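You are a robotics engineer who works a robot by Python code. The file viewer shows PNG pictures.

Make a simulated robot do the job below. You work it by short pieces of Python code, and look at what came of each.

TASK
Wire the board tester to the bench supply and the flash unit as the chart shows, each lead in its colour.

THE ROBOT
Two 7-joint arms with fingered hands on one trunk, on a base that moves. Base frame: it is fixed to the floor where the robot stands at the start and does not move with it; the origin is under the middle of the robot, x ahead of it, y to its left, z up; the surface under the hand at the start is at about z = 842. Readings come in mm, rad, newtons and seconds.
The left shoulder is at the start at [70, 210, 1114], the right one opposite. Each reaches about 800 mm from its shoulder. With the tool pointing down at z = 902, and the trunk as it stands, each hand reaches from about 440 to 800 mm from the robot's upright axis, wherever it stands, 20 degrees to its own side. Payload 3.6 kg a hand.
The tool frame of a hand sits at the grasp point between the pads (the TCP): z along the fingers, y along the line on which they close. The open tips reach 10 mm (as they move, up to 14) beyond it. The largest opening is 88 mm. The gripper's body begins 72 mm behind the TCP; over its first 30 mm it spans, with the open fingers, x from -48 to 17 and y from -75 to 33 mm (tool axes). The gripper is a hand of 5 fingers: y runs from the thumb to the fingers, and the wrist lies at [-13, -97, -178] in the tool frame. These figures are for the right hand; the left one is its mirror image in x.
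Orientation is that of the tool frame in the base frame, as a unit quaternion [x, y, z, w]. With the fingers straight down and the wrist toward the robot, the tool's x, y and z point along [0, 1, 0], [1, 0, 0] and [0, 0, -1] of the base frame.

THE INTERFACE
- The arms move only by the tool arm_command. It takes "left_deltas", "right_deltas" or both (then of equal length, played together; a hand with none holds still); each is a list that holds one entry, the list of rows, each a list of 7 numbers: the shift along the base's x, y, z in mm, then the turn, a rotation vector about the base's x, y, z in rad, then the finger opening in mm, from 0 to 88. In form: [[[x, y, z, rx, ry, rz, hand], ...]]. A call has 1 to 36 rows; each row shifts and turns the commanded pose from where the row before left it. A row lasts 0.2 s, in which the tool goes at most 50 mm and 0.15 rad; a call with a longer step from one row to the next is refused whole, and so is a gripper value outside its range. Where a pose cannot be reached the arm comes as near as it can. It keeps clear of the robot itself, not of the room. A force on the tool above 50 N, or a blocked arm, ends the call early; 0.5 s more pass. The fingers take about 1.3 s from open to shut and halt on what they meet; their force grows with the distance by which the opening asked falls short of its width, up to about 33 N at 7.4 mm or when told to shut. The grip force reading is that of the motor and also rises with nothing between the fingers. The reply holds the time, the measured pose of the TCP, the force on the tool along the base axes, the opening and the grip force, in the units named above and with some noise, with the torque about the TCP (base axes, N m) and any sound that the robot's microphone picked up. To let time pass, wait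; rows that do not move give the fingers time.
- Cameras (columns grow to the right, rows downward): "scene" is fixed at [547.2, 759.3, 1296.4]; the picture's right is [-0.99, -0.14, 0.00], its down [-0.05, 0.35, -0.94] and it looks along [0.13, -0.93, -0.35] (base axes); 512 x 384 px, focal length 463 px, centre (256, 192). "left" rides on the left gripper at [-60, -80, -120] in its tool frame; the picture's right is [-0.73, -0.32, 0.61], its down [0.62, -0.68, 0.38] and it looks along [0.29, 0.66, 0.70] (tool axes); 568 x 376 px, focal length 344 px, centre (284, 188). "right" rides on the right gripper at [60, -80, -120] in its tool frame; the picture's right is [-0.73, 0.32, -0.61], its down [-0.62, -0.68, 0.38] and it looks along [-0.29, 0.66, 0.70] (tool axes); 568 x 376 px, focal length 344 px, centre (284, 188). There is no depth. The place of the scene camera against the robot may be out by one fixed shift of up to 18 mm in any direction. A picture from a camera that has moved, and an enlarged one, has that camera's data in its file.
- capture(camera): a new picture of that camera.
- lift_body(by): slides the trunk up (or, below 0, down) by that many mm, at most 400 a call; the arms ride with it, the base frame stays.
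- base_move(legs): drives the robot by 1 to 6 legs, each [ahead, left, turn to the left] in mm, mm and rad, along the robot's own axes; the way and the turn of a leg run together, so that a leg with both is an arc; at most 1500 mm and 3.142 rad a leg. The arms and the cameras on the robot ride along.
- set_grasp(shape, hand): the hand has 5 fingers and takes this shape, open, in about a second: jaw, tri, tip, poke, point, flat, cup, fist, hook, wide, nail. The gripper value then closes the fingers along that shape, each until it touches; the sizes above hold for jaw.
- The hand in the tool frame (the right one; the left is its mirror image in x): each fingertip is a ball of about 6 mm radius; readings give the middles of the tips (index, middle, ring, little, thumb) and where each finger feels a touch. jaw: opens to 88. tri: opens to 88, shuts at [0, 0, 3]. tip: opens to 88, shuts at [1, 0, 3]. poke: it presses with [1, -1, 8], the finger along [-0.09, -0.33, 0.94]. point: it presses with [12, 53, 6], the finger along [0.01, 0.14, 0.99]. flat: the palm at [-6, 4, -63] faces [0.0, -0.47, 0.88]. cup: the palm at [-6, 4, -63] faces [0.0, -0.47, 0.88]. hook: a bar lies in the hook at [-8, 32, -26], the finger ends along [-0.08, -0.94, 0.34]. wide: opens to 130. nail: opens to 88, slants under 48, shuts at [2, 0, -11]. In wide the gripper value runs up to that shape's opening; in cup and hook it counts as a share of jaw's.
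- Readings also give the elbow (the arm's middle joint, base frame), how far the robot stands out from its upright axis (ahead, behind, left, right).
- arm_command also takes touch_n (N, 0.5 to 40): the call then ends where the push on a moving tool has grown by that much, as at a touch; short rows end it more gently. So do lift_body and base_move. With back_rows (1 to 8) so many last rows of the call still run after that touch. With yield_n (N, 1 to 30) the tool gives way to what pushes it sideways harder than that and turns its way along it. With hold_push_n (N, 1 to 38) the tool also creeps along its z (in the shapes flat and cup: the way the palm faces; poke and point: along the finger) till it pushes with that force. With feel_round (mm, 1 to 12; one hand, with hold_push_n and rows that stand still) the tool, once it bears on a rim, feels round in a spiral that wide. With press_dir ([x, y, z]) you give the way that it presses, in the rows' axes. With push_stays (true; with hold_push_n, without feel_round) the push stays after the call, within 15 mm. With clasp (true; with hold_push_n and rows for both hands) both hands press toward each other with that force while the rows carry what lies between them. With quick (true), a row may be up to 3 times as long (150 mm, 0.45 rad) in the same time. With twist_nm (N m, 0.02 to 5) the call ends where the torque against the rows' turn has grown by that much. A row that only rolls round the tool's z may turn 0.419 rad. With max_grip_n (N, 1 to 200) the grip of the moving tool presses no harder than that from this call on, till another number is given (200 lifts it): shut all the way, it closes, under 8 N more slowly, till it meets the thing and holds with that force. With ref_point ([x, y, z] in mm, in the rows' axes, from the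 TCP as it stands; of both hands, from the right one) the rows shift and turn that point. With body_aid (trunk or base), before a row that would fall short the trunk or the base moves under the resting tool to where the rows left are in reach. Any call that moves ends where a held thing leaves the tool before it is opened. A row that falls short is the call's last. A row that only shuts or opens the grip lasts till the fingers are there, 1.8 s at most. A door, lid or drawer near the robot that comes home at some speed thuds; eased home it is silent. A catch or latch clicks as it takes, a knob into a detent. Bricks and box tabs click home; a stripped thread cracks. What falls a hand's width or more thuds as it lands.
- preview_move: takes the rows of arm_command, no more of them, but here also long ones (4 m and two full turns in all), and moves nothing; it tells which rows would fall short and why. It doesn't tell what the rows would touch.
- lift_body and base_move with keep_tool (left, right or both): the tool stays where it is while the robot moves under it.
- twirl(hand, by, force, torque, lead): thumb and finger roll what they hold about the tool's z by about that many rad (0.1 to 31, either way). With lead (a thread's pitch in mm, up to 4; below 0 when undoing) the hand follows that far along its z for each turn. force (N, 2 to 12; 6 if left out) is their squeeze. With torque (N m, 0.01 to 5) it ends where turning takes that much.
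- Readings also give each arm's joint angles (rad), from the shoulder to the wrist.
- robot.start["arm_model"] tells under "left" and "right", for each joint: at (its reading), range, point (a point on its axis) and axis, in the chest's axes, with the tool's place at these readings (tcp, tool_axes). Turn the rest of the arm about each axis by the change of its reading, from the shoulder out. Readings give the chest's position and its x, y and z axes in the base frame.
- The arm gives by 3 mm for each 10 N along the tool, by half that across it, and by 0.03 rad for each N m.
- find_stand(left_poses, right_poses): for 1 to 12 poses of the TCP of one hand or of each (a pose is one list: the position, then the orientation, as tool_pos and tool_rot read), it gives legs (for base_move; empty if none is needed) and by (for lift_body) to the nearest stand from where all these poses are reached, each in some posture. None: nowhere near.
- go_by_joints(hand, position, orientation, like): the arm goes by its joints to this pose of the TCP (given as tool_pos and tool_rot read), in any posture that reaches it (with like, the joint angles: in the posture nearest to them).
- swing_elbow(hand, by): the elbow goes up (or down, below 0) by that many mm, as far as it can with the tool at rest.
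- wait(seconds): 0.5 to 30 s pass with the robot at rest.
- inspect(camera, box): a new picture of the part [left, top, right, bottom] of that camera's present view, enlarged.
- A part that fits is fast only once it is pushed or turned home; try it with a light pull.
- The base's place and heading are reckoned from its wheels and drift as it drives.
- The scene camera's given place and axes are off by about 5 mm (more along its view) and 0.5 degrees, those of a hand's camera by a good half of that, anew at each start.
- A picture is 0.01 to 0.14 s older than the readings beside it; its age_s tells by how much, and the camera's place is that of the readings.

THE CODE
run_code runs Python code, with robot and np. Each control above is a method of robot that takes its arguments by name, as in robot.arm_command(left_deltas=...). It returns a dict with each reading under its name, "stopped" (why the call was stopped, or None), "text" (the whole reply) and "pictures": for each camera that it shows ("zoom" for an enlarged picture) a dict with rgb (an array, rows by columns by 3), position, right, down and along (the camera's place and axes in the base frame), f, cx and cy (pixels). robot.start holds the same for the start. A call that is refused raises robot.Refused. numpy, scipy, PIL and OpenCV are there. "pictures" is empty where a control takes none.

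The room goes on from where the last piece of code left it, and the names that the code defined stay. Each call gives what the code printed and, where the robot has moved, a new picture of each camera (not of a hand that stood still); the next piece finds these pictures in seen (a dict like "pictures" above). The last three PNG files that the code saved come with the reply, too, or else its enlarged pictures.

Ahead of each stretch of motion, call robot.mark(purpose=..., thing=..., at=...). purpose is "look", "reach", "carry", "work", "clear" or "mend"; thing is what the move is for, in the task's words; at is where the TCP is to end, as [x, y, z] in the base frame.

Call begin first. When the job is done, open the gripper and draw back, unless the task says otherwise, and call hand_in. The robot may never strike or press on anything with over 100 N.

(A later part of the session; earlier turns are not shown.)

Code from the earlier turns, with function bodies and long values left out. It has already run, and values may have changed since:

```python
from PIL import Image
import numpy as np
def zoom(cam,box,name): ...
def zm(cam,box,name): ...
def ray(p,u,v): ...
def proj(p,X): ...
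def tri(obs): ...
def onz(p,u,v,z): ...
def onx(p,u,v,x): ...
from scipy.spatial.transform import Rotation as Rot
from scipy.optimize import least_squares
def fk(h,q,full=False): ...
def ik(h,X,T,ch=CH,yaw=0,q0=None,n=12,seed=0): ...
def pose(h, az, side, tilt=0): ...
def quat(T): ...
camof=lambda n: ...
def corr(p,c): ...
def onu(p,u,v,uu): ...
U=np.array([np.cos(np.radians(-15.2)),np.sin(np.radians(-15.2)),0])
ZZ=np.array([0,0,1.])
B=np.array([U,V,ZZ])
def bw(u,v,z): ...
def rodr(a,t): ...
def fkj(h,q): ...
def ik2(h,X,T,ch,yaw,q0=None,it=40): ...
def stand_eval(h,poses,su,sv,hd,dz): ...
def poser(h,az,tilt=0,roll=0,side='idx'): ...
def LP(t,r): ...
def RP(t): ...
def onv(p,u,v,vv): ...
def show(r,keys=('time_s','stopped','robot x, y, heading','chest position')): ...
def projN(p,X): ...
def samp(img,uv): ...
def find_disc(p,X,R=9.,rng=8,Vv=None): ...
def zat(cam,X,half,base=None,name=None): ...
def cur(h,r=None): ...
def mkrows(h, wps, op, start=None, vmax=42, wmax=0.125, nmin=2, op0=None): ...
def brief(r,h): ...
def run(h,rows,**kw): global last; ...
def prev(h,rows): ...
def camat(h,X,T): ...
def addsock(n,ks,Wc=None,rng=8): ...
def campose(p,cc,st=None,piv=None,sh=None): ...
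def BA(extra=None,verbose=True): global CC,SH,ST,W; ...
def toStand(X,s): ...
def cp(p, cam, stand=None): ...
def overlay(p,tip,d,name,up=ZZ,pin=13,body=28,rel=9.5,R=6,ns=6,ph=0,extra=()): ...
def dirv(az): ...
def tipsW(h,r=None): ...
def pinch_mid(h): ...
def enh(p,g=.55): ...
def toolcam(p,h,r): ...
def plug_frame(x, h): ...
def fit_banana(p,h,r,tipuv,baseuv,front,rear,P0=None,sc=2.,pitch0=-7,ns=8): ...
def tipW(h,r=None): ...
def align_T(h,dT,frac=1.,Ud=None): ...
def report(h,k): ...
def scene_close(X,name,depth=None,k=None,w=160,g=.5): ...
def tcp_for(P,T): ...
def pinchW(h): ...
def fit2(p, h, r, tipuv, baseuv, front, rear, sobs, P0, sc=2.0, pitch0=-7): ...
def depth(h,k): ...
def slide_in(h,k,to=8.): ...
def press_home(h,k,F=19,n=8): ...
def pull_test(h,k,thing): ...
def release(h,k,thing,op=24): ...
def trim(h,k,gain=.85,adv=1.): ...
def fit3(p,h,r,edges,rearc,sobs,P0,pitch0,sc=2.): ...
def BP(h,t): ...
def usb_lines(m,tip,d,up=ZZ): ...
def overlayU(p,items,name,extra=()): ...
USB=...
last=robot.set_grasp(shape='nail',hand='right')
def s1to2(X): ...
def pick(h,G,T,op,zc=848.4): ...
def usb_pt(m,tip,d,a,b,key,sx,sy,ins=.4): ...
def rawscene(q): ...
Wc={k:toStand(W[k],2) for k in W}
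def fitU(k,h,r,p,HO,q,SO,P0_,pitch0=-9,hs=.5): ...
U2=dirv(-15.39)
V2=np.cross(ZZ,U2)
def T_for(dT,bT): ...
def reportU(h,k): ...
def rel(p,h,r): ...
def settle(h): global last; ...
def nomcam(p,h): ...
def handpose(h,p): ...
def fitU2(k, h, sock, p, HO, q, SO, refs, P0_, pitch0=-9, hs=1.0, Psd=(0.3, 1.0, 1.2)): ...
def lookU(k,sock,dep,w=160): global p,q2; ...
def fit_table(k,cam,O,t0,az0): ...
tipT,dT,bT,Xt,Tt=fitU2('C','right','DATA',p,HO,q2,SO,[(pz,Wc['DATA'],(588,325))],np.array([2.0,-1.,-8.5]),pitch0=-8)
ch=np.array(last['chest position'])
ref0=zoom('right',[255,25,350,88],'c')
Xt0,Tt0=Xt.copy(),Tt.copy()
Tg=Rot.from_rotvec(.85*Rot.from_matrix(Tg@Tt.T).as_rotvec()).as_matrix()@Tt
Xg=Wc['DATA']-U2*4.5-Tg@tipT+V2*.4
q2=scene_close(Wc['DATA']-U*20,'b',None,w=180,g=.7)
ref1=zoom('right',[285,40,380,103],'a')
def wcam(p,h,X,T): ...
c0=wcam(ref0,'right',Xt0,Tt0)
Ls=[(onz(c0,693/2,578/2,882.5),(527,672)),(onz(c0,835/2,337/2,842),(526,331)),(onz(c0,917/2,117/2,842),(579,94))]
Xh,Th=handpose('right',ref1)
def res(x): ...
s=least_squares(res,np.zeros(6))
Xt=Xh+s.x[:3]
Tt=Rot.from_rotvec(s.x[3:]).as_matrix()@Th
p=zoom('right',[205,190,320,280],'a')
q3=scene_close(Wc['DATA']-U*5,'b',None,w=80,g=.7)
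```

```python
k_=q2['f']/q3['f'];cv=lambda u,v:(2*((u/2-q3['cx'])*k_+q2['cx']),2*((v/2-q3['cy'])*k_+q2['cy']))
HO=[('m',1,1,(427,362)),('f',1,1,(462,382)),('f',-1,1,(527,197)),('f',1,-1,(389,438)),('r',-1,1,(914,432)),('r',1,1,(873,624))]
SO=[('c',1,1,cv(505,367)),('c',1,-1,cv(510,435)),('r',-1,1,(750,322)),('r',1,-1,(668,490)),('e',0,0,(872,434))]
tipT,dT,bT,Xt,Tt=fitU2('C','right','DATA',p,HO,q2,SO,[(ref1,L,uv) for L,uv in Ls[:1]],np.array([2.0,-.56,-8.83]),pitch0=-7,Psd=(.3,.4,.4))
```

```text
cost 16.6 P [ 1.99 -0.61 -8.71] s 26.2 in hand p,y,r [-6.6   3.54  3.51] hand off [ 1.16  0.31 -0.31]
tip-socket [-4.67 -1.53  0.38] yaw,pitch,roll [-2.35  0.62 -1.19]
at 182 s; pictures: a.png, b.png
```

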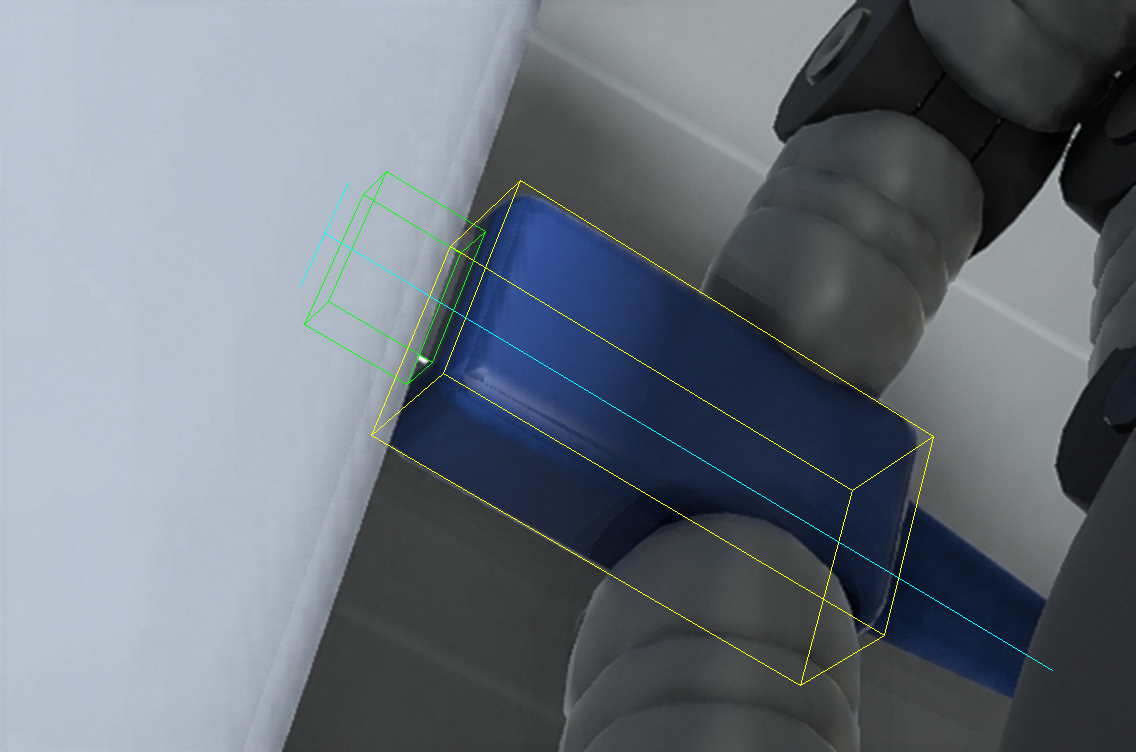

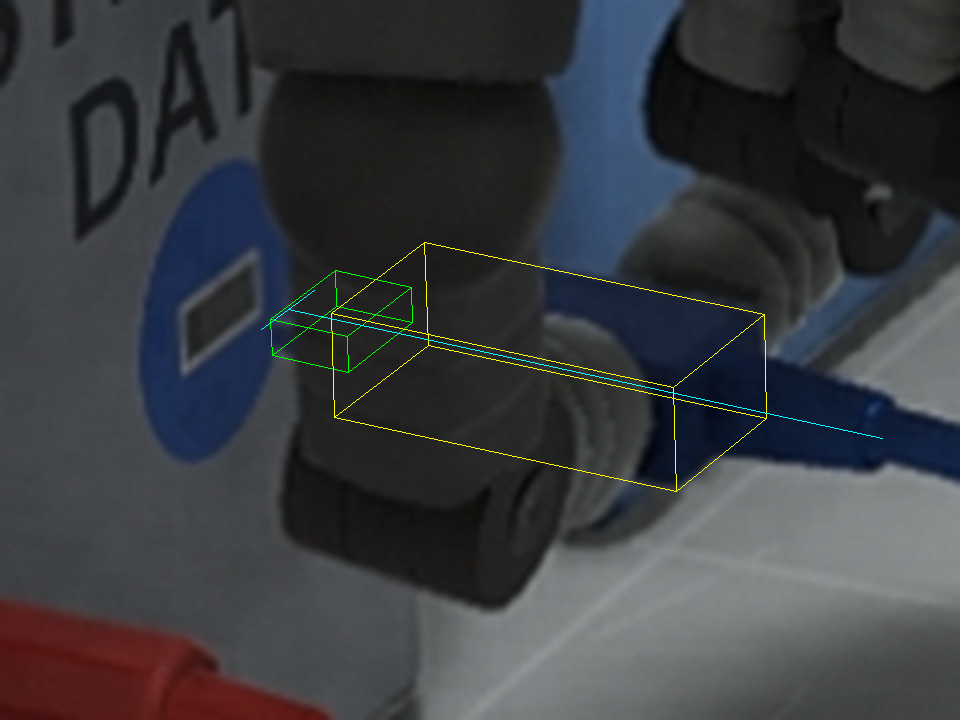

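```python
Tg=T_for(dT,bT);Tg=Rot.from_rotvec(.8*Rot.from_matrix(Tg@Tt.T).as_rotvec()).as_matrix()@Tt
Xg=Wc['DATA']-U2*1.8-Tg@tipT
run('right',mkrows('right',[(Xg,Tg)],0,start=(Xt,Tt),vmax=3,nmin=3));Xt,Tt=Xg,Tg;reportU('right','DATA')
q2=scene_close(Wc['DATA']-U*20,'b',None,w=180,g=.7);overlayU(enh(q2,.8),[(USB['C'],Wc['DATA']-U2*1.8,U2)],'b')
p=zoom('right',[205,190,320,280],'a');overlayU(enh(nomcam(p,'right'),.7),[(USB['C'],tipT,dT,bT)],'a')
q3=scene_close(Wc['DATA']-U*5,'c',None,w=80,g=.6)
```

```text
t 183.1 stopped None uvz [743.39  77.11 875.3 ] F [-0.68 -0.18  0.  ] open 6.7 grip 18.1 q [1.124, 0.384, -2.004, 0.995, 0.942, -1.368, 2.676]
right_fingertips: [[3.3, 7.5, -9.8], [-6.9, -2.5, -49.6], [-21.4, -2.8, -54.6], [-30.9, -4.6, -58.2], [1.9, -12.5, -11.3]]
right_touch: [[1.0, 4.8, -7.0], -, -, -, [0.2, -7.6, -7.5]]
right joints allow a turn about the tool's z of: [0.698, -3.491]
tip-socket uvz [-3.   -1.82  0.27] yaw,pitch,roll [-0.43  0.15 -0.27]
at 183 s; pictures: scene, b.png, a.png, c.png
```

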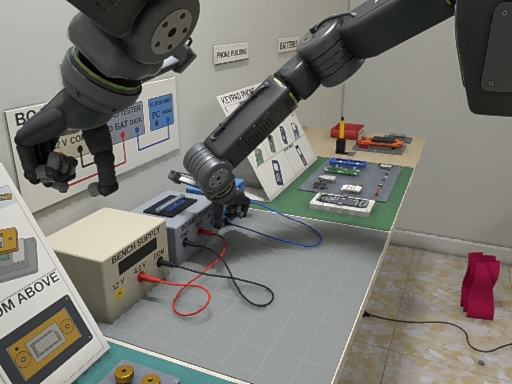

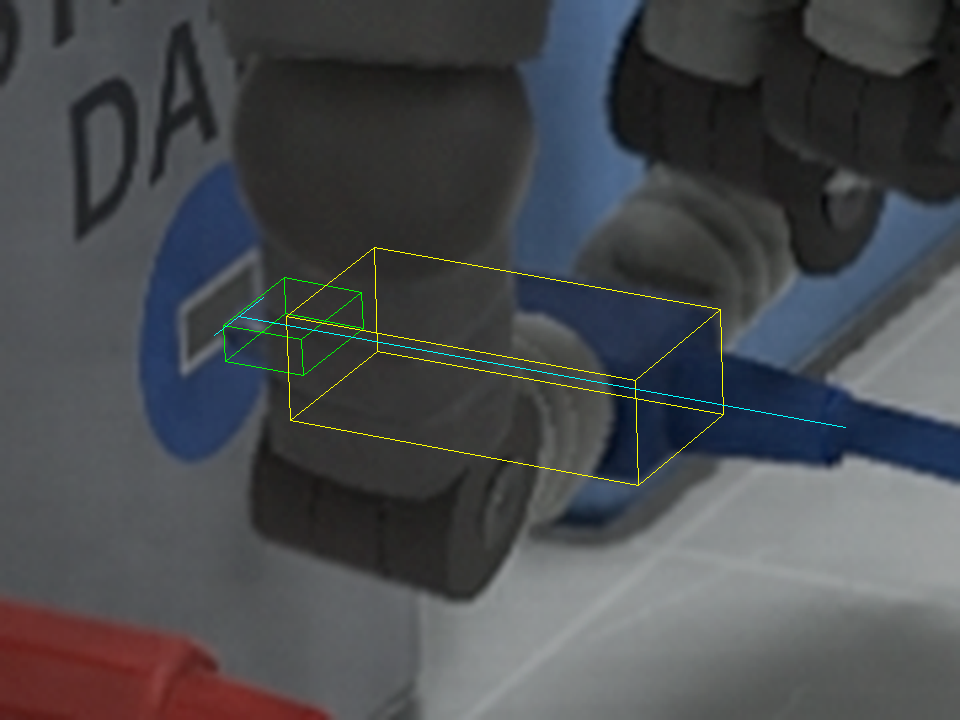

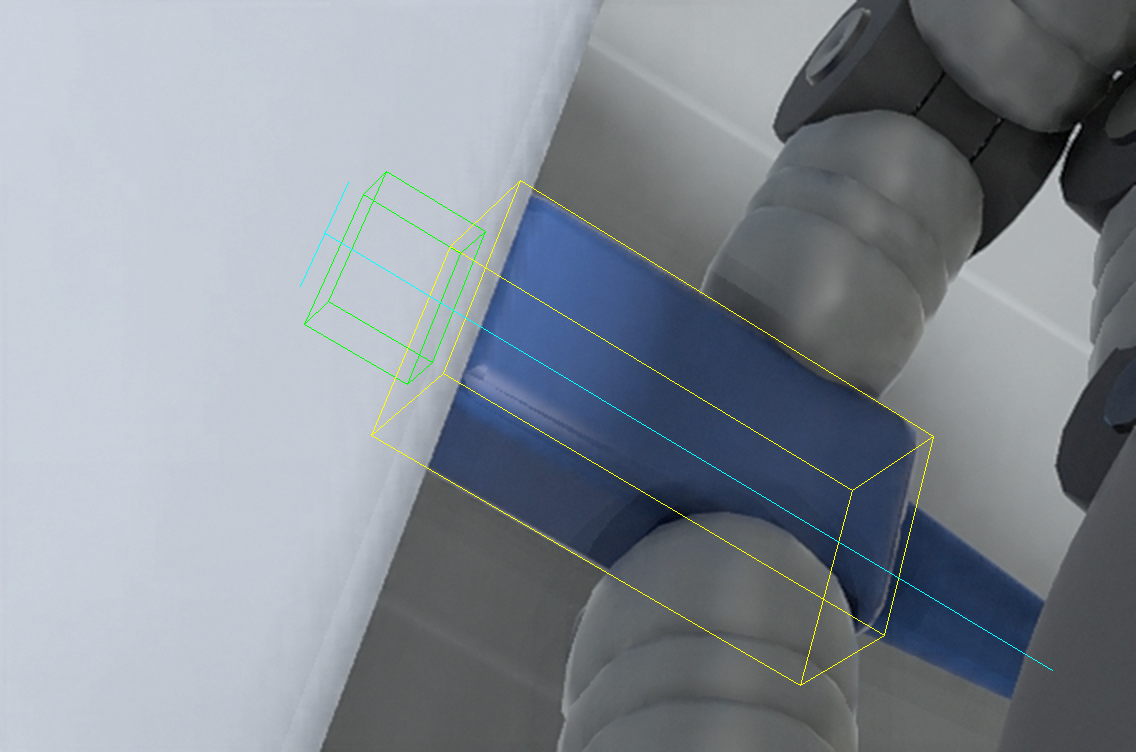

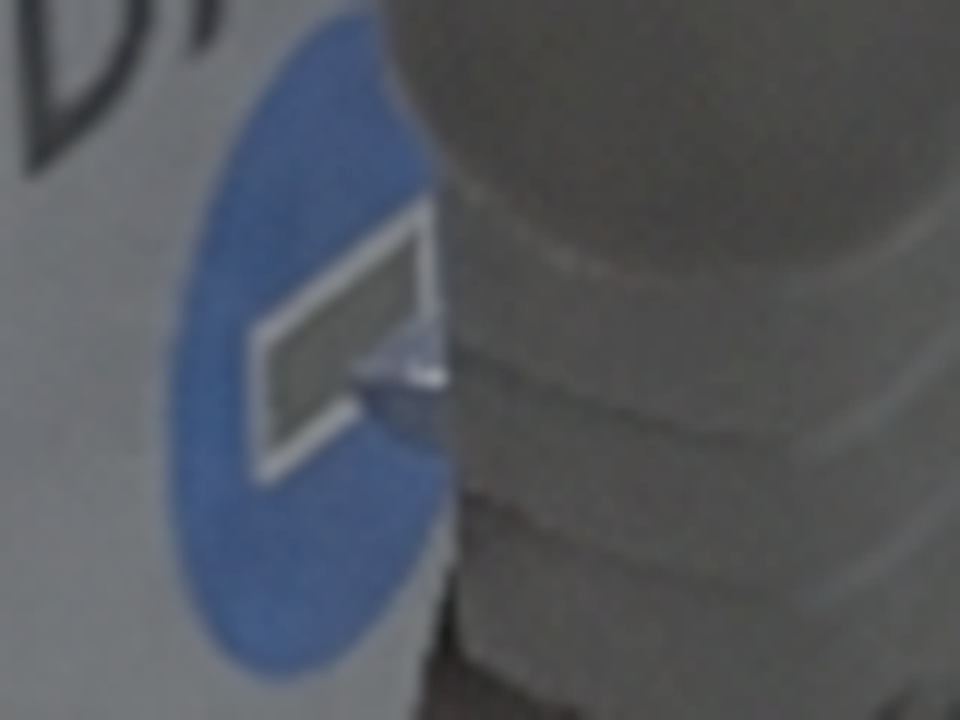

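```python
print(reportU('right','DATA'))
lookU('C','DATA',0)
```

```text
tip-socket uvz [-3.   -1.82  0.27] yaw,pitch,roll [-0.43  0.15 -0.27]
None
at 183 s; pictures: b.png, a.png
```

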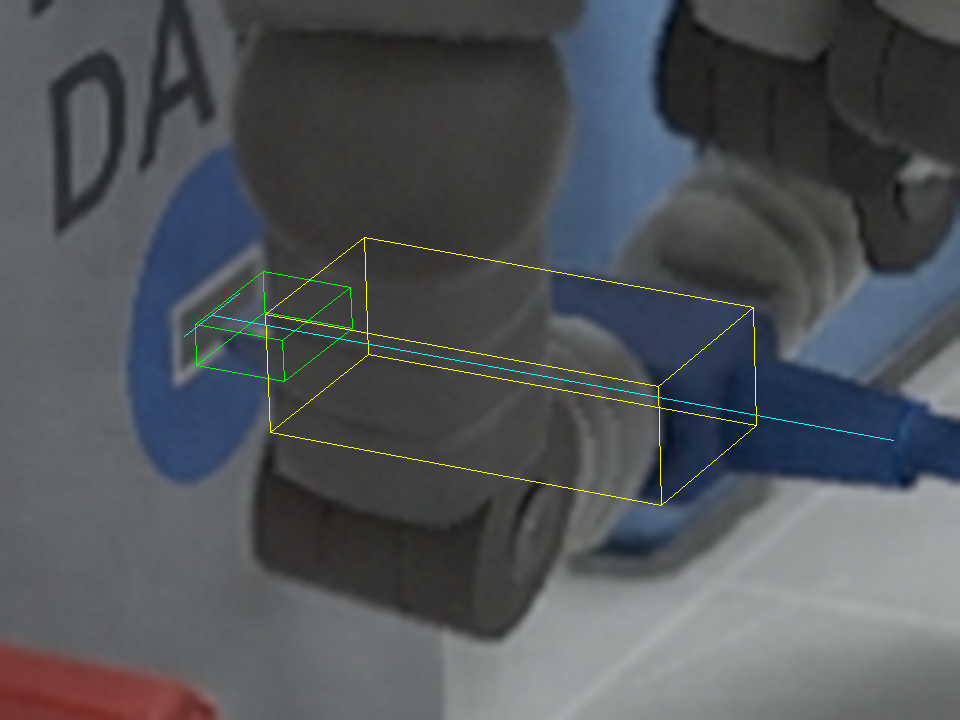

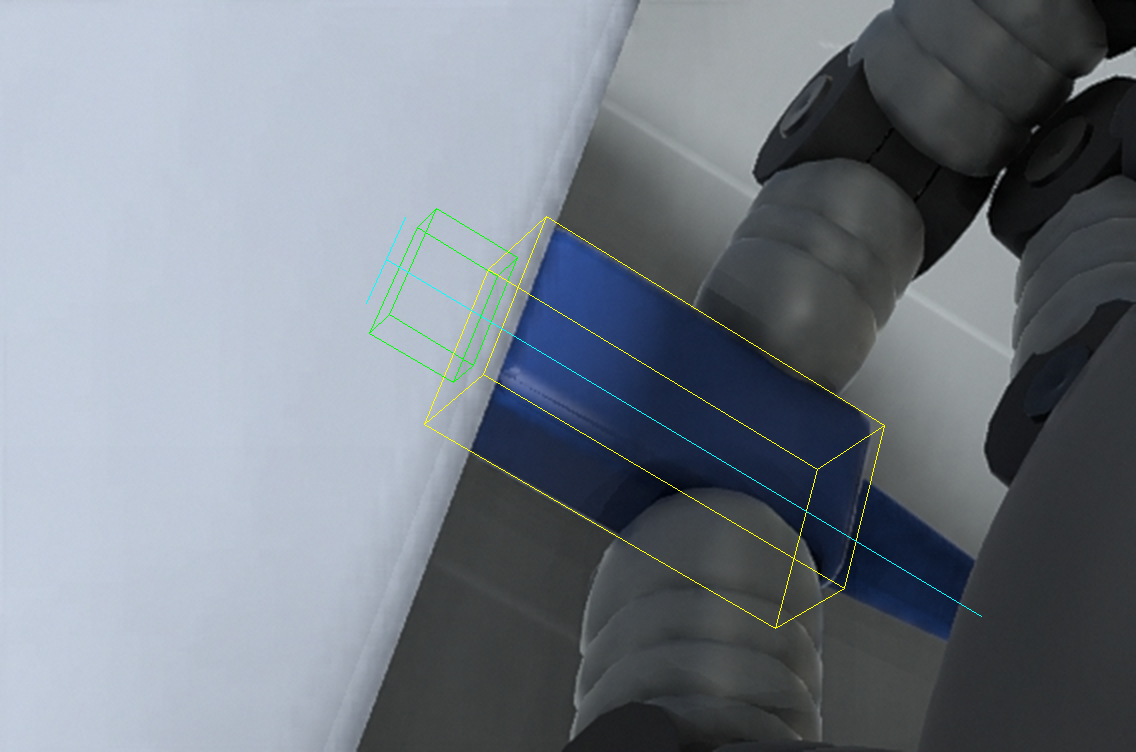

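```python
robot.mark(purpose='work',thing='blue lead, small plug into DATA',at=(cur('right')[0]+U2*10).tolist())
r=run('right',[[*(U2*1.6),0,0,0,0]]*5,touch_n=3)
reportU('right','DATA')
lookU('C','DATA',depth('right','DATA'))
```

```text
t 184.7 stopped stopped in row 5 (right hand): the force on the tool changed by as much as was asked; the commanded pose now lies on the row's line, as far along as the tool got uvz [749.03  76.57 875.7 ] F [-1.36  0.05  0.6 ] open 6.6 grip 18.2 q [1.119, 0.374, -1.997, 0.963, 0.944, -1.36, 2.656]
right_fingertips: [[3.3, 7.5, -9.8], [-6.9, -2.5, -49.6], [-21.4, -2.8, -54.6], [-30.9, -4.6, -58.2], [1.7, -11.8, -12.0]]
right_touch: [[1.7, 3.8, -9.5], -, -, -, [2.1, -8.2, -10.6]]
right joints allow a turn about the tool's z of: [0.524, -3.316]
stopped in row 5 (right hand): the force on the tool changed by as much as was asked; the commanded pose now lies on the row's line, as far along as the tool got
tip-socket uvz [ 2.63 -2.36  0.67] yaw,pitch,roll [-0.43  0.15 -0.27]
at 185 s; pictures: scene, right, b.png, a.png
```

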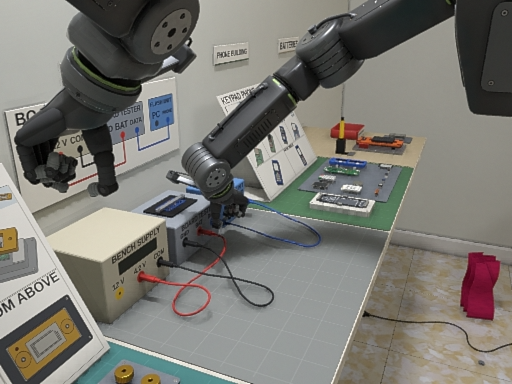

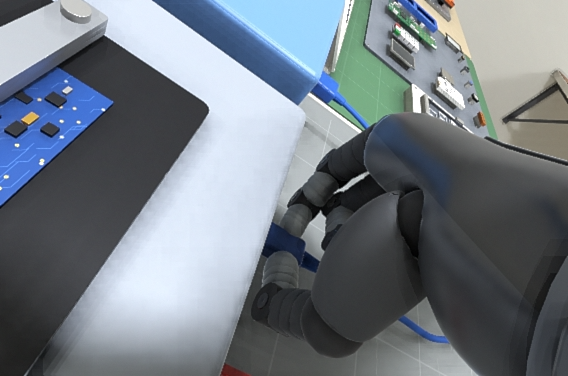

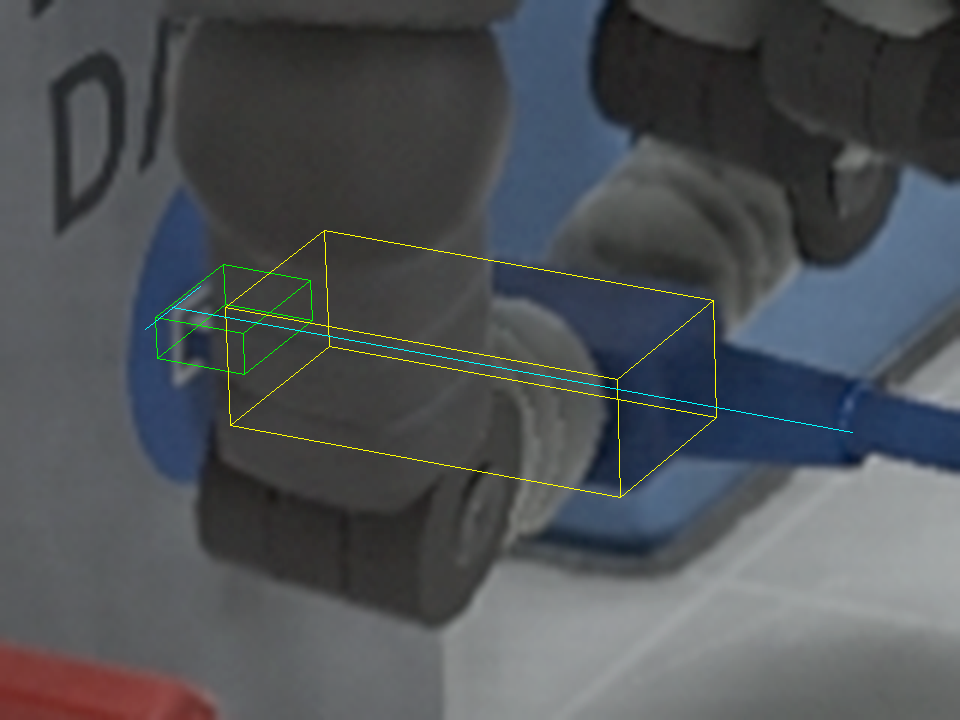

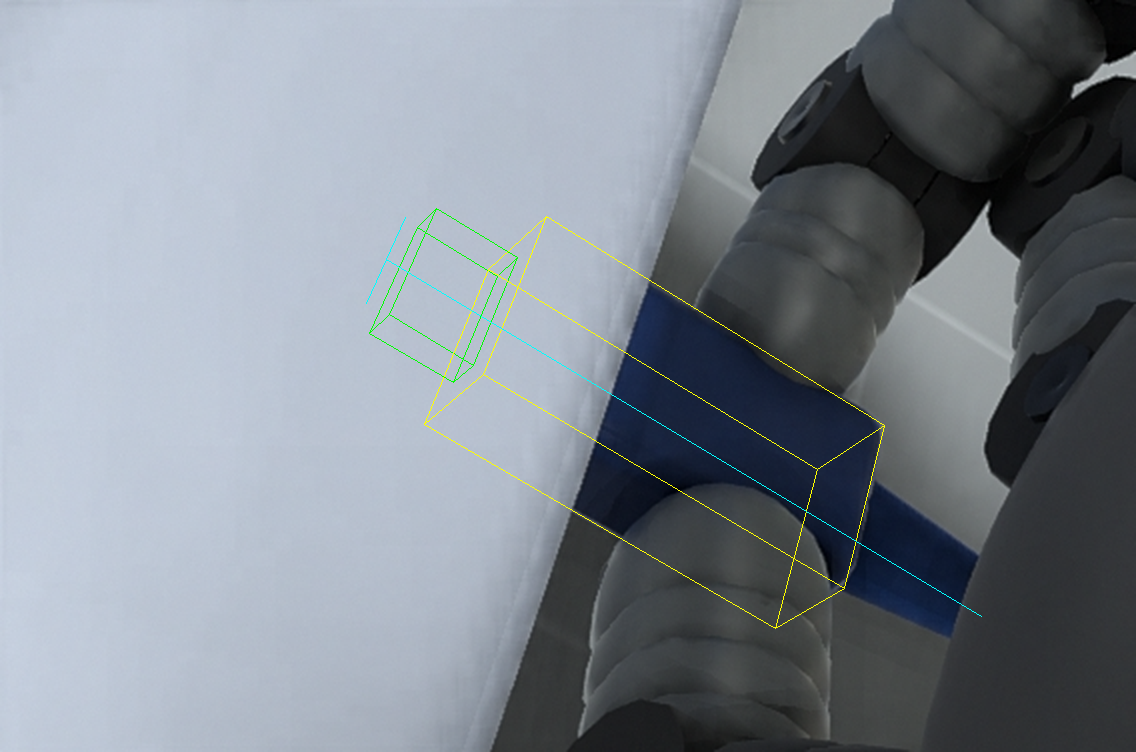

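```python
q2=scene_close(Wc['DATA']-U*6,'c',None,w=80,g=.6)
```

```text
at 185 s; pictures: c.png
```

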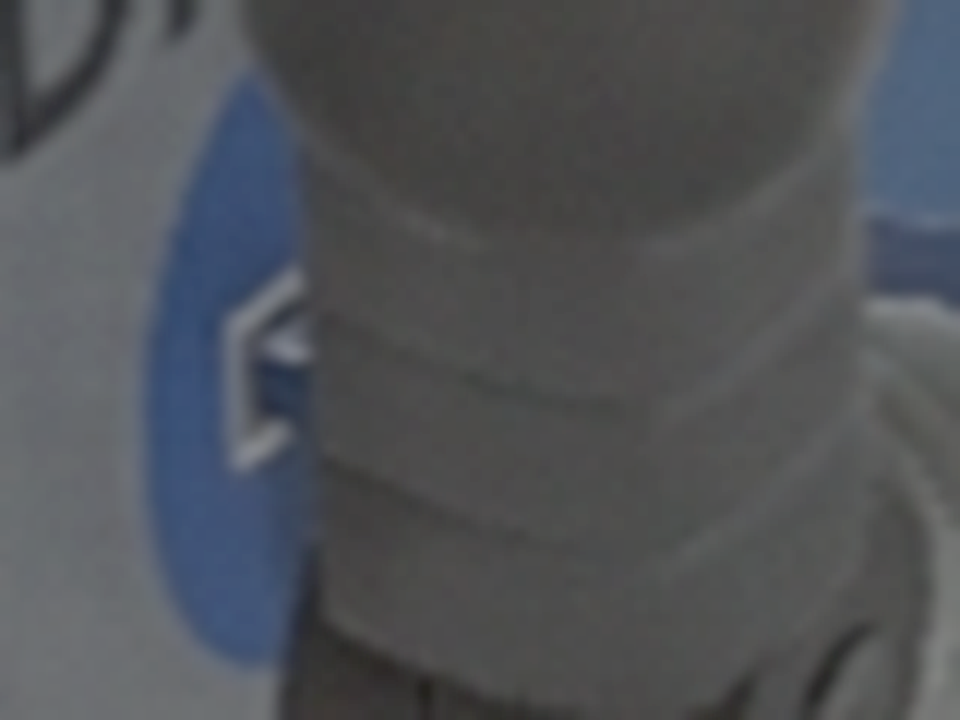

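```python
r=run('right',[[0]*7]*10,hold_push_n=17,press_dir=U2.tolist())
print(r['text'])
reportU('right','DATA')
lookU('C','DATA',7)
```

```text
t 187.2 stopped None uvz [756.15  77.05 875.3 ] F [-12.92  -0.51  -0.7 ] open 6.7 grip 17.7 q [1.108, 0.337, -1.983, 0.878, 0.955, -1.342, 2.609]
right_mean force: [-8.68, 1.67, -0.09]
right_fingertips: [[3.9, 9.1, -11.5], [-6.9, -2.5, -49.6], [-21.4, -2.8, -54.6], [-30.9, -4.6, -58.2], [0.3, -12.9, -11.5]]
right_touch: [[2.6, 5.5, -10.5], -, -, -, [0.7, -7.7, -11.2]]
right joints allow a turn about the tool's z of: [0.349, -3.142]
heard: snap
time_s: 187.2
left_tool_pos: [776.7, 362.6, 1125.0]
left_tool_rot: [0.766, 0.643, 0.0, -0.002]
left_ft_force: [-1.1, 0.2, -0.3]
left_mean force: [0.19, -0.12, 0.0]
left_wrist_torque: [0.01, 0.02, 0.0]
left_opening: 25.0
left_grip_force: 0.1
left_shape: nail
left_fingertips: [[-1.4, 17.9, -10.1], [7.1, -3.3, -39.2], [21.2, -5.7, -46.5], [30.2, -7.1, -52.0], [-2.1, -18.9, -12.0]]
left_joint angles: [1.869, 0.958, -2.196, 2.323, 0.735, -1.18, 1.707]
left_elbow: [662.5, 657.6, 1416.8]
right_tool_pos: [749.9, -123.9, 875.3]
right_tool_rot: [0.984, -0.166, 0.056, 0.04]
right_ft_force: [-12.6, 2.9, -0.7]
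right_mean force: [-8.68, 1.67, -0.09]
right_wrist_torque: [-0.03, -0.13, 0.02]
right_opening: 6.7
right_grip_force: 17.7
right_shape: nail
right_fingertips: [[3.9, 9.1, -11.5], [-6.9, -2.5, -49.6], [-21.4, -2.8, -54.6], [-30.9, -4.6, -58.2], [0.3, -12.9, -11.5]]
right_touch: [[2.6, 5.5, -10.5], -, -, -, [0.7, -7.7, -11.2]]
right_joint angles: [1.108, 0.337, -1.983, 0.878, 0.955, -1.342, 2.609]
right_elbow: [536.8, -63.9, 1230.7]
right joints allow a turn about the tool's z of: [0.349, -3.142]
trunk travel left (down, up): [-914.0, 26.0]
robot x, y, heading: [292.7, 295.4, -0.263]
stands out: [623.0, 267.0, 520.0, 361.0]
chest position: [292.4, 298.5, 1376.9]
chest axes: [[0.9644, -0.2646, -0.0006], [0.2646, 0.9644, -0.0002], [0.0007, 0.0001, 1.0]]
heard: snap
tip-socket uvz [ 9.74 -1.86  0.32] yaw,pitch,roll [-0.43  0.28 -0.37]
at 187 s; pictures: scene, right, b.png, a.png
```

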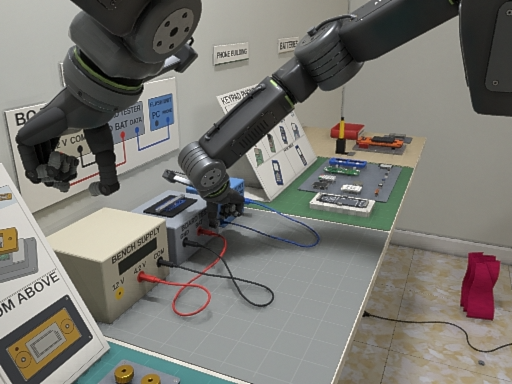

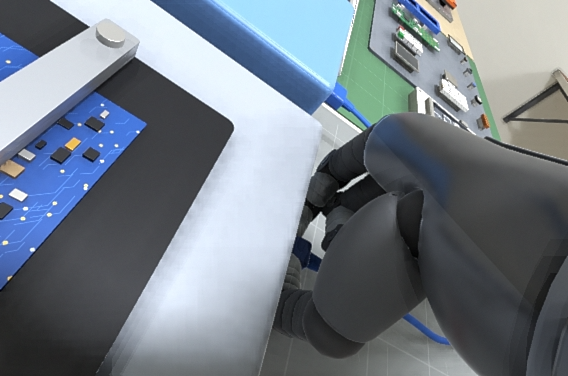

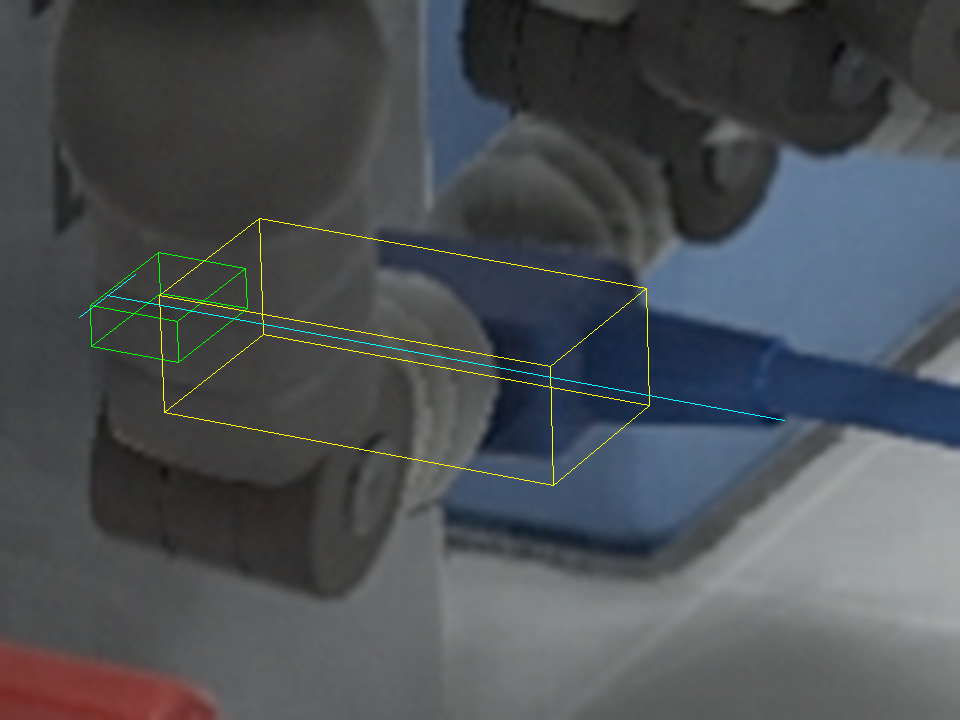

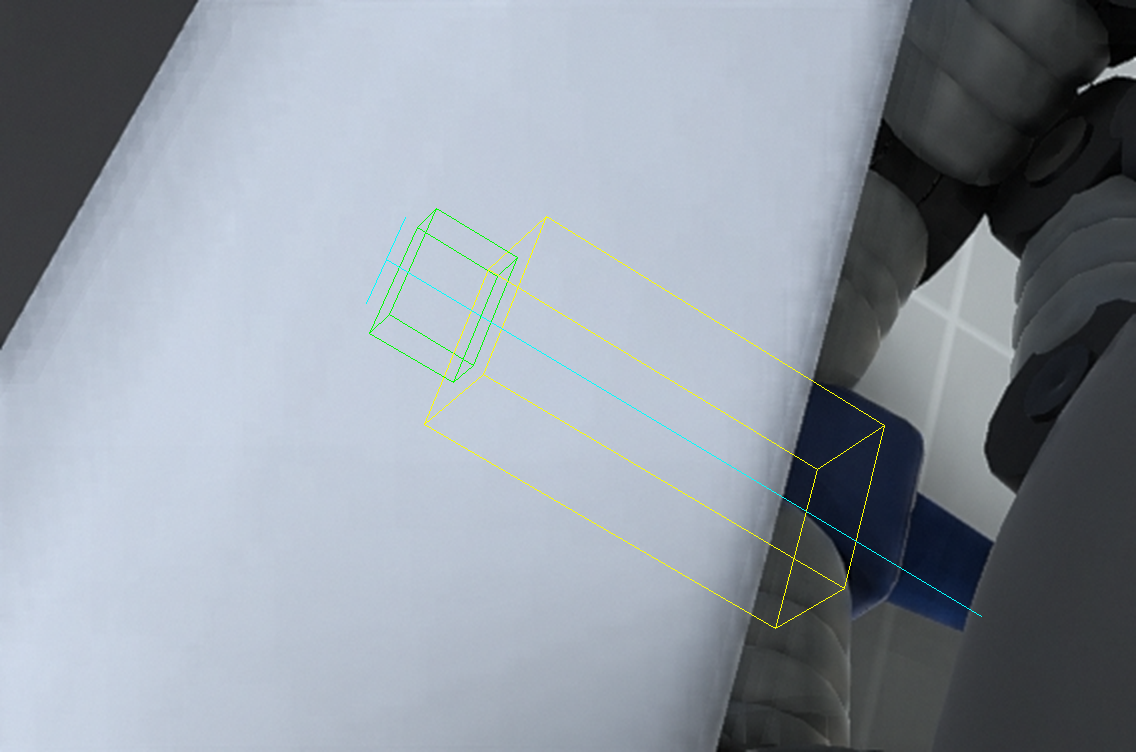

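```python
robot.mark(purpose='work',thing='blue lead, light pull on the plug in DATA',at=(cur('right')[0]-U2*3).tolist())
r=run('right',[[0]*7]*5,hold_push_n=2,press_dir=(-U2).tolist())
reportU('right','DATA')
lookU('C','DATA',7)
```

```text
t 188.8 stopped None uvz [751.59  78.19 874.6 ] F [ 4.11  2.05 -0.6 ] open 6.8 grip 17.7 q [1.114, 0.367, -1.984, 0.948, 0.939, -1.361, 2.644]
right_mean force: [-1.06, 0.74, -0.92]
right_fingertips: [[3.2, 6.8, -10.8], [-7.2, -2.4, -50.7], [-22.5, -4.0, -55.3], [-30.9, -4.6, -58.2], [4.0, -12.2, -12.5]]
right_touch: [[2.1, 4.6, -8.3], -, -, -, [5.1, -9.4, -11.0]]
right joints allow a turn about the tool's z of: [0.524, -3.316]
tip-socket uvz [ 5.18 -0.67 -0.38] yaw,pitch,roll [-0.31  0.26 -0.26]
at 189 s; pictures: scene, right, b.png, a.png
```

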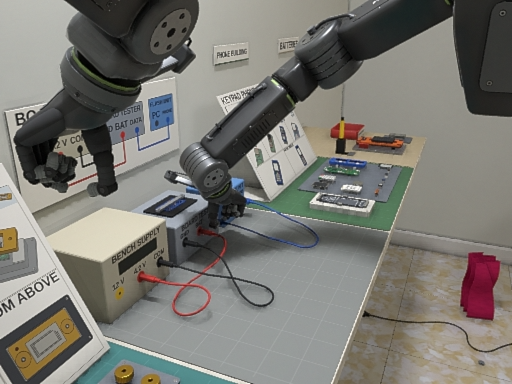

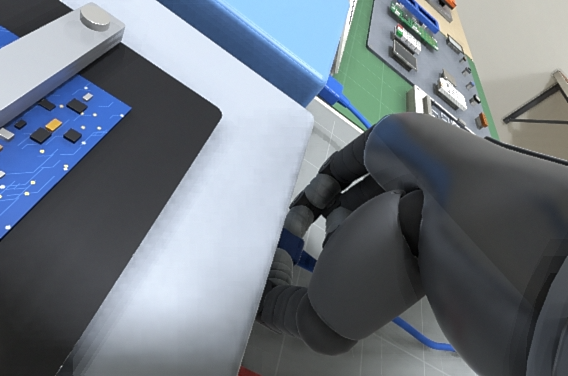

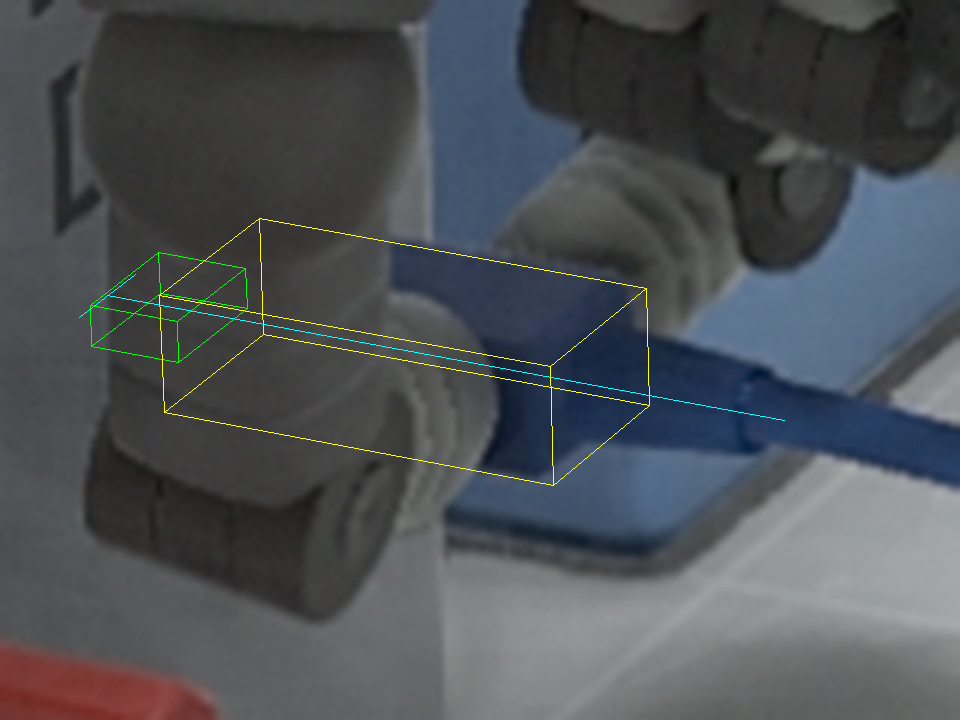

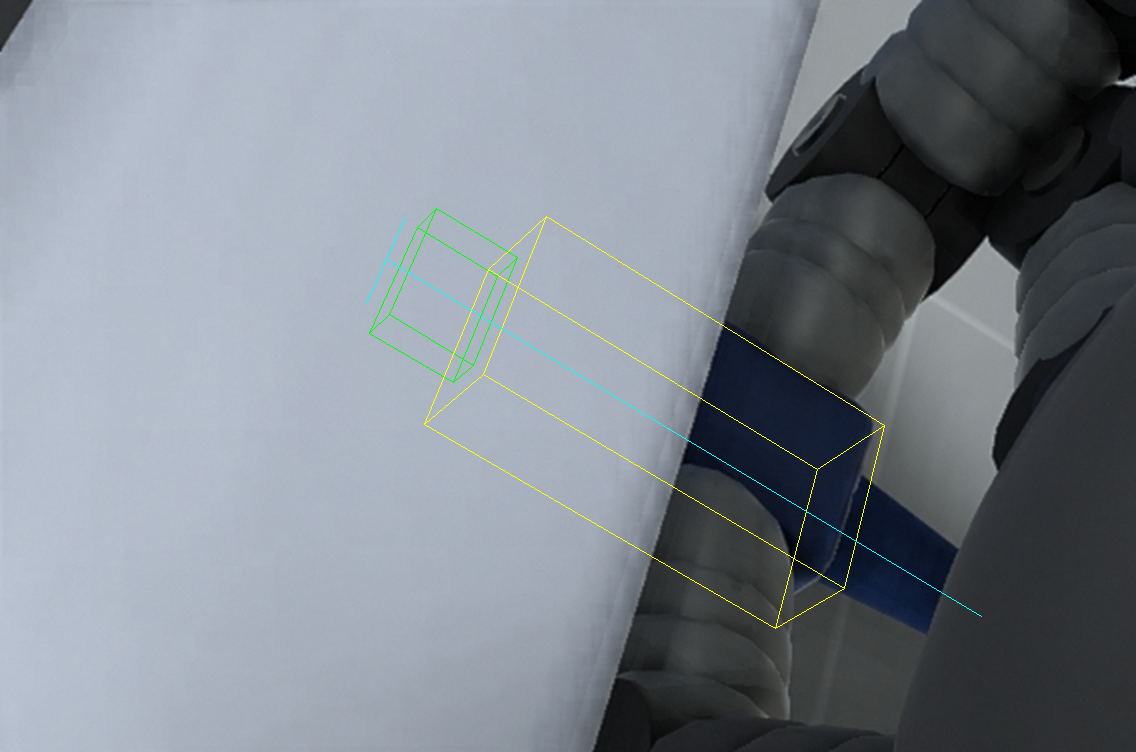

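```python
X0,T0=cur('right')
rel=[[0,0,0,0,0,0,24],[*(-U*1.5),0,0,0,24],[*(-U*3+ZZ*8),0,0,0,24],[*(-U*10+ZZ*20),0,0,0,24]]
X1=X0+np.array(rel)[:,:3].sum(0)
print(B@X1)
for az in (-15,0,15,30,45,60,75,90):
    Tm=poser('right',az,7)
    print(az,(Rot.from_matrix(Tm)*Rot.from_matrix(T0).inv()).as_rotvec().round(2))
```

```text
[737.09  78.19 902.6 ]
-15 [ 0.06 -0.02  0.07]
0 [ 0.06 -0.01  0.34]
15 [ 0.06 -0.    0.6 ]
30 [0.06 0.01 0.86]
45 [0.06 0.02 1.12]
60 [0.06 0.02 1.38]
75 [0.06 0.03 1.64]
90 [0.05 0.04 1.91]
at 189 s; pictures: none, as the robot has not moved
```

```python
wps=[(bw(710,78,950),T0),(bw(620,100,1060),poser('right',15,7))]
rows2=mkrows('right',wps,60,start=(X1,T0),op0=24)
for r_ in rows2: print(np.round(r_,2))
print(robot.preview_move(right_deltas=[[list(map(float,x)) for x in rel+rows2]])['text'])
```

```text
[-9.46  2.14 17.89  0.    0.    0.   28.5 ]
[-17.97   5.2   31.46   0.    -0.     0.01  33.  ]
[-16.79   6.4   26.16   0.01  -0.     0.11  37.5 ]
[-16.27   7.36  24.47   0.01  -0.     0.11  42.  ]
[-15.59   8.38  21.96   0.01  -0.     0.11  46.5 ]
[-14.77   9.45  18.63   0.01  -0.     0.11  51.  ]
[-11.12   8.36  11.96   0.01  -0.     0.09  55.5 ]
[-5.3   4.46  4.86  0.   -0.    0.05 60.  ]
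every row is in reach
right fingertips at the last pose, as now bent (base frame): [[626.0, -73.0, 1073.0], [609.0, -68.0, 1110.0], [594.0, -70.0, 1113.0], [584.0, -73.0, 1116.0], [622.0, -55.0, 1074.0]]
at 189 s; pictures: scene
```

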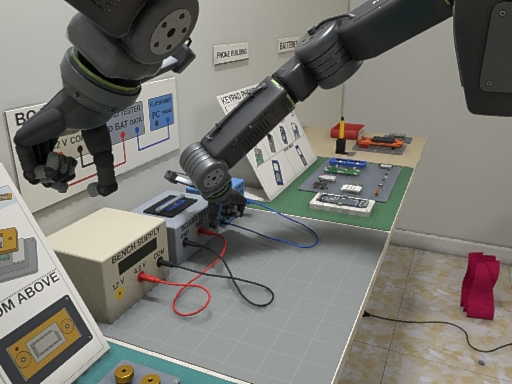

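```python
robot.mark(purpose='clear',thing='blue lead, small plug in DATA',at=bw(620,100,1060).tolist())
r=run('right',[[0,0,0,0,0,0,25]],max_grip_n=5)
reportU('right','DATA')
lookU('C','DATA',7)
```

```text
t 191.0 stopped None uvz [750.09  76.85 874.8 ] F [0.13 0.66 0.7 ] open 25.5 grip 0.0 q [1.114, 0.363, -1.984, 0.941, 0.941, -1.36, 2.642]
right_mean force: [0.76, 0.04, -0.31]
right_fingertips: [[1.4, 19.3, -11.9], [-7.1, -3.3, -39.9], [-20.5, -6.4, -47.4], [-30.9, -5.3, -54.7], [2.1, -18.5, -12.5]]
right joints allow a turn about the tool's z of: [0.524, -3.316]
tip-socket uvz [ 3.68 -2.07 -0.18] yaw,pitch,roll [-0.43  0.27 -0.26]
at 191 s; pictures: scene, right, b.png, a.png
```

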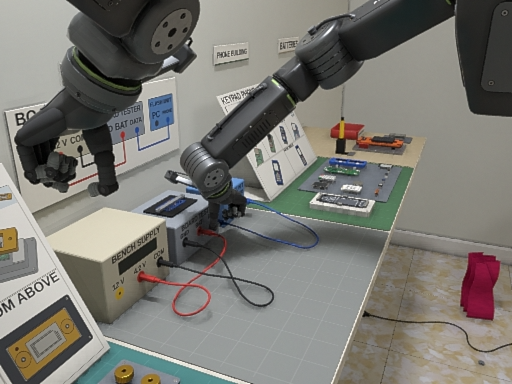

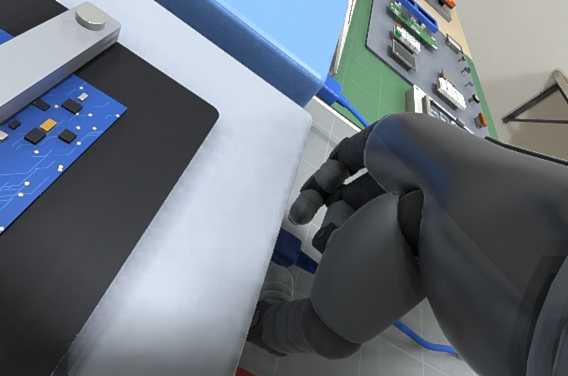

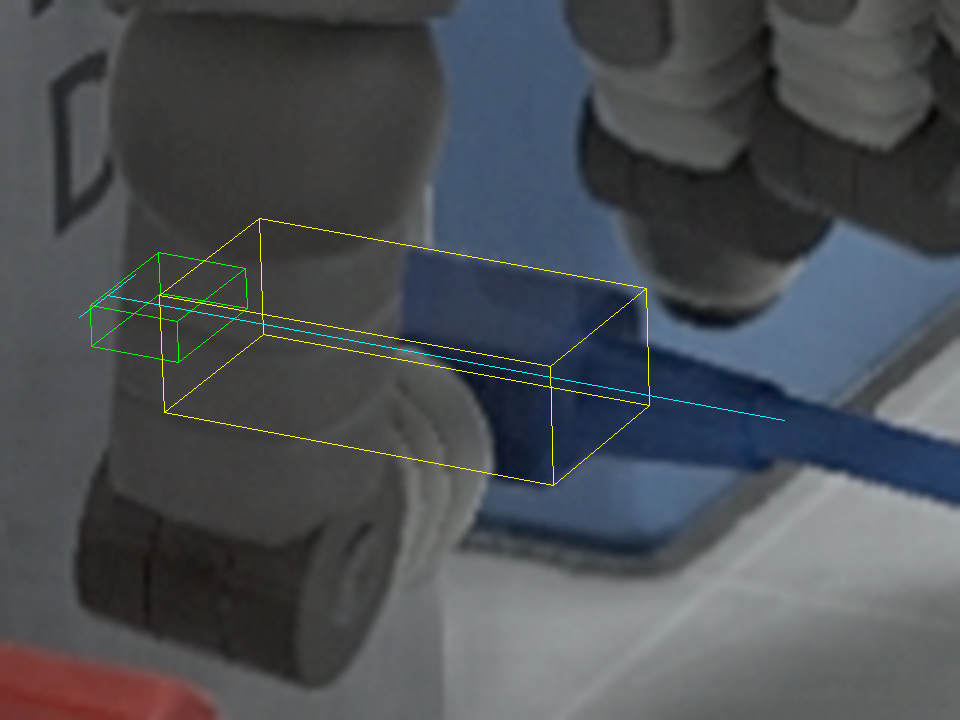

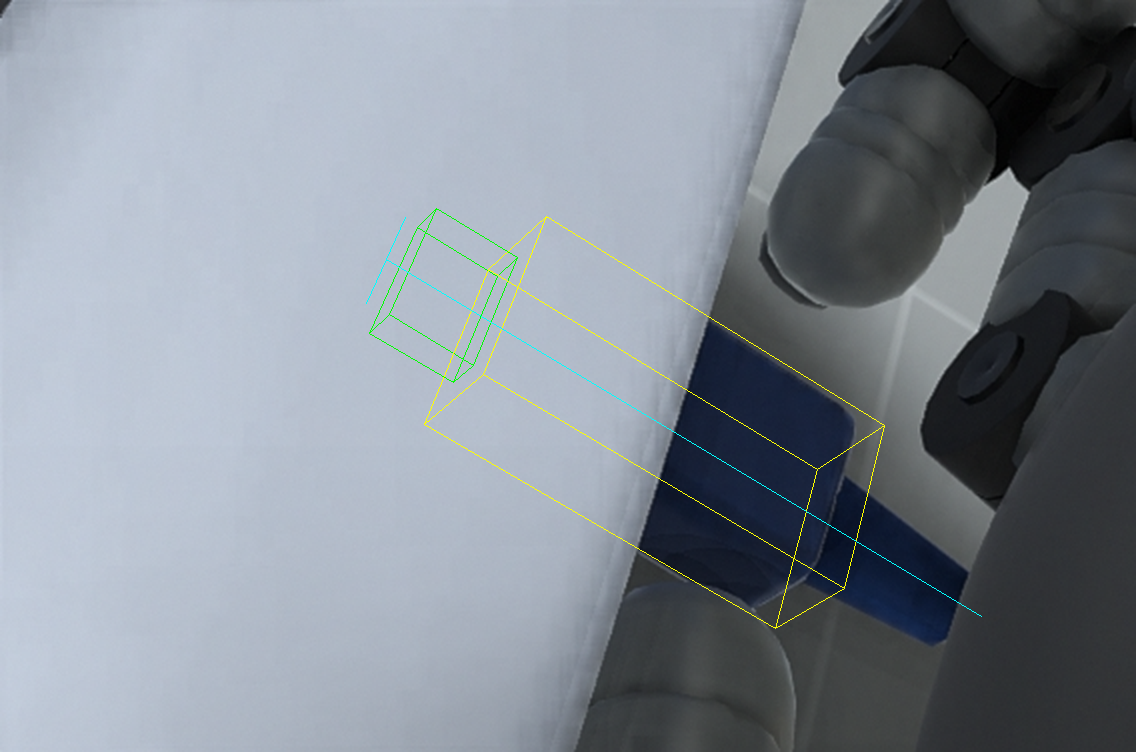

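```python
X0,T0=cur('right')
rel=[[*(-U*2+ZZ*4),0,0,0,25],[*(-U*5+ZZ*11),0,0,0,25],[*(-U*8+ZZ*18),0,0,0,25]]
X1=X0+np.array(rel)[:,:3].sum(0)
wps=[(bw(710,78,955),T0),(bw(620,100,1060),poser('right',15,7))]
rows2=mkrows('right',wps,60,start=(X1,T0),op0=25)
rows=[list(map(float,x)) for x in rel+rows2]
t=robot.preview_move(right_deltas=[rows])['text'];print(t)
assert 'every row is in reach' in t
r=run('right',rows)
```

```text
every row is in reach
right fingertips at the last pose, as now bent (base frame): [[630.0, -85.0, 1072.0], [612.0, -66.0, 1100.0], [597.0, -67.0, 1106.0], [587.0, -70.0, 1111.0], [620.0, -48.0, 1073.0]]
t 193.9 stopped None uvz [ 620.5    99.57 1060.5 ] F [ 0.42 -0.4  -0.3 ] open 59.2 grip 0.0 q [1.901, 0.785, -2.524, 2.288, 0.81, -1.41, 2.775]
right_fingertips: [[0.0, 36.5, -4.4], [-7.1, -3.3, -39.9], [-21.5, -5.1, -47.4], [-31.0, -6.8, -51.8], [-0.1, -36.6, -4.9]]
right joints allow a turn about the tool's z of: [0.349, -1.571]
at 194 s; pictures: scene, right
```

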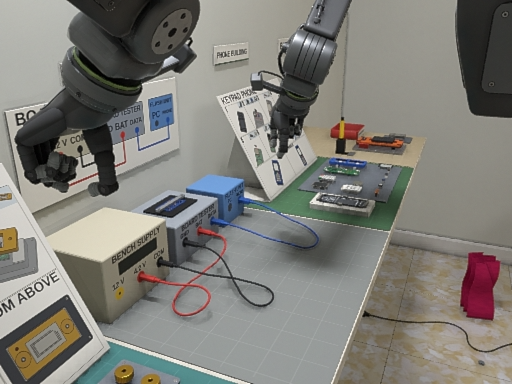

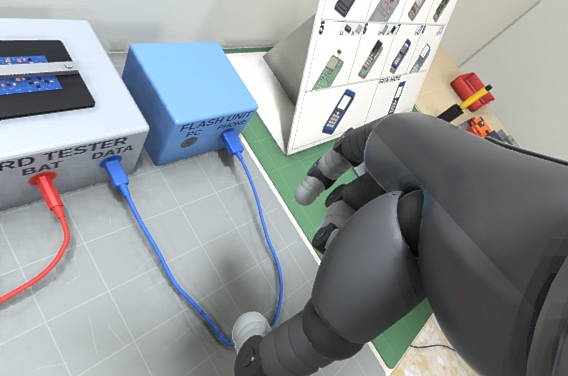

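```python
q=scene_close(Wc['DATA']-U*10,'a',None,w=160,g=.7)
p=zoom('right',[20,110,260,230],'b')
p=zoom('scene',[90,170,290,320],'c')
```

```text
at 194 s; pictures: a.png, b.png, c.png
```

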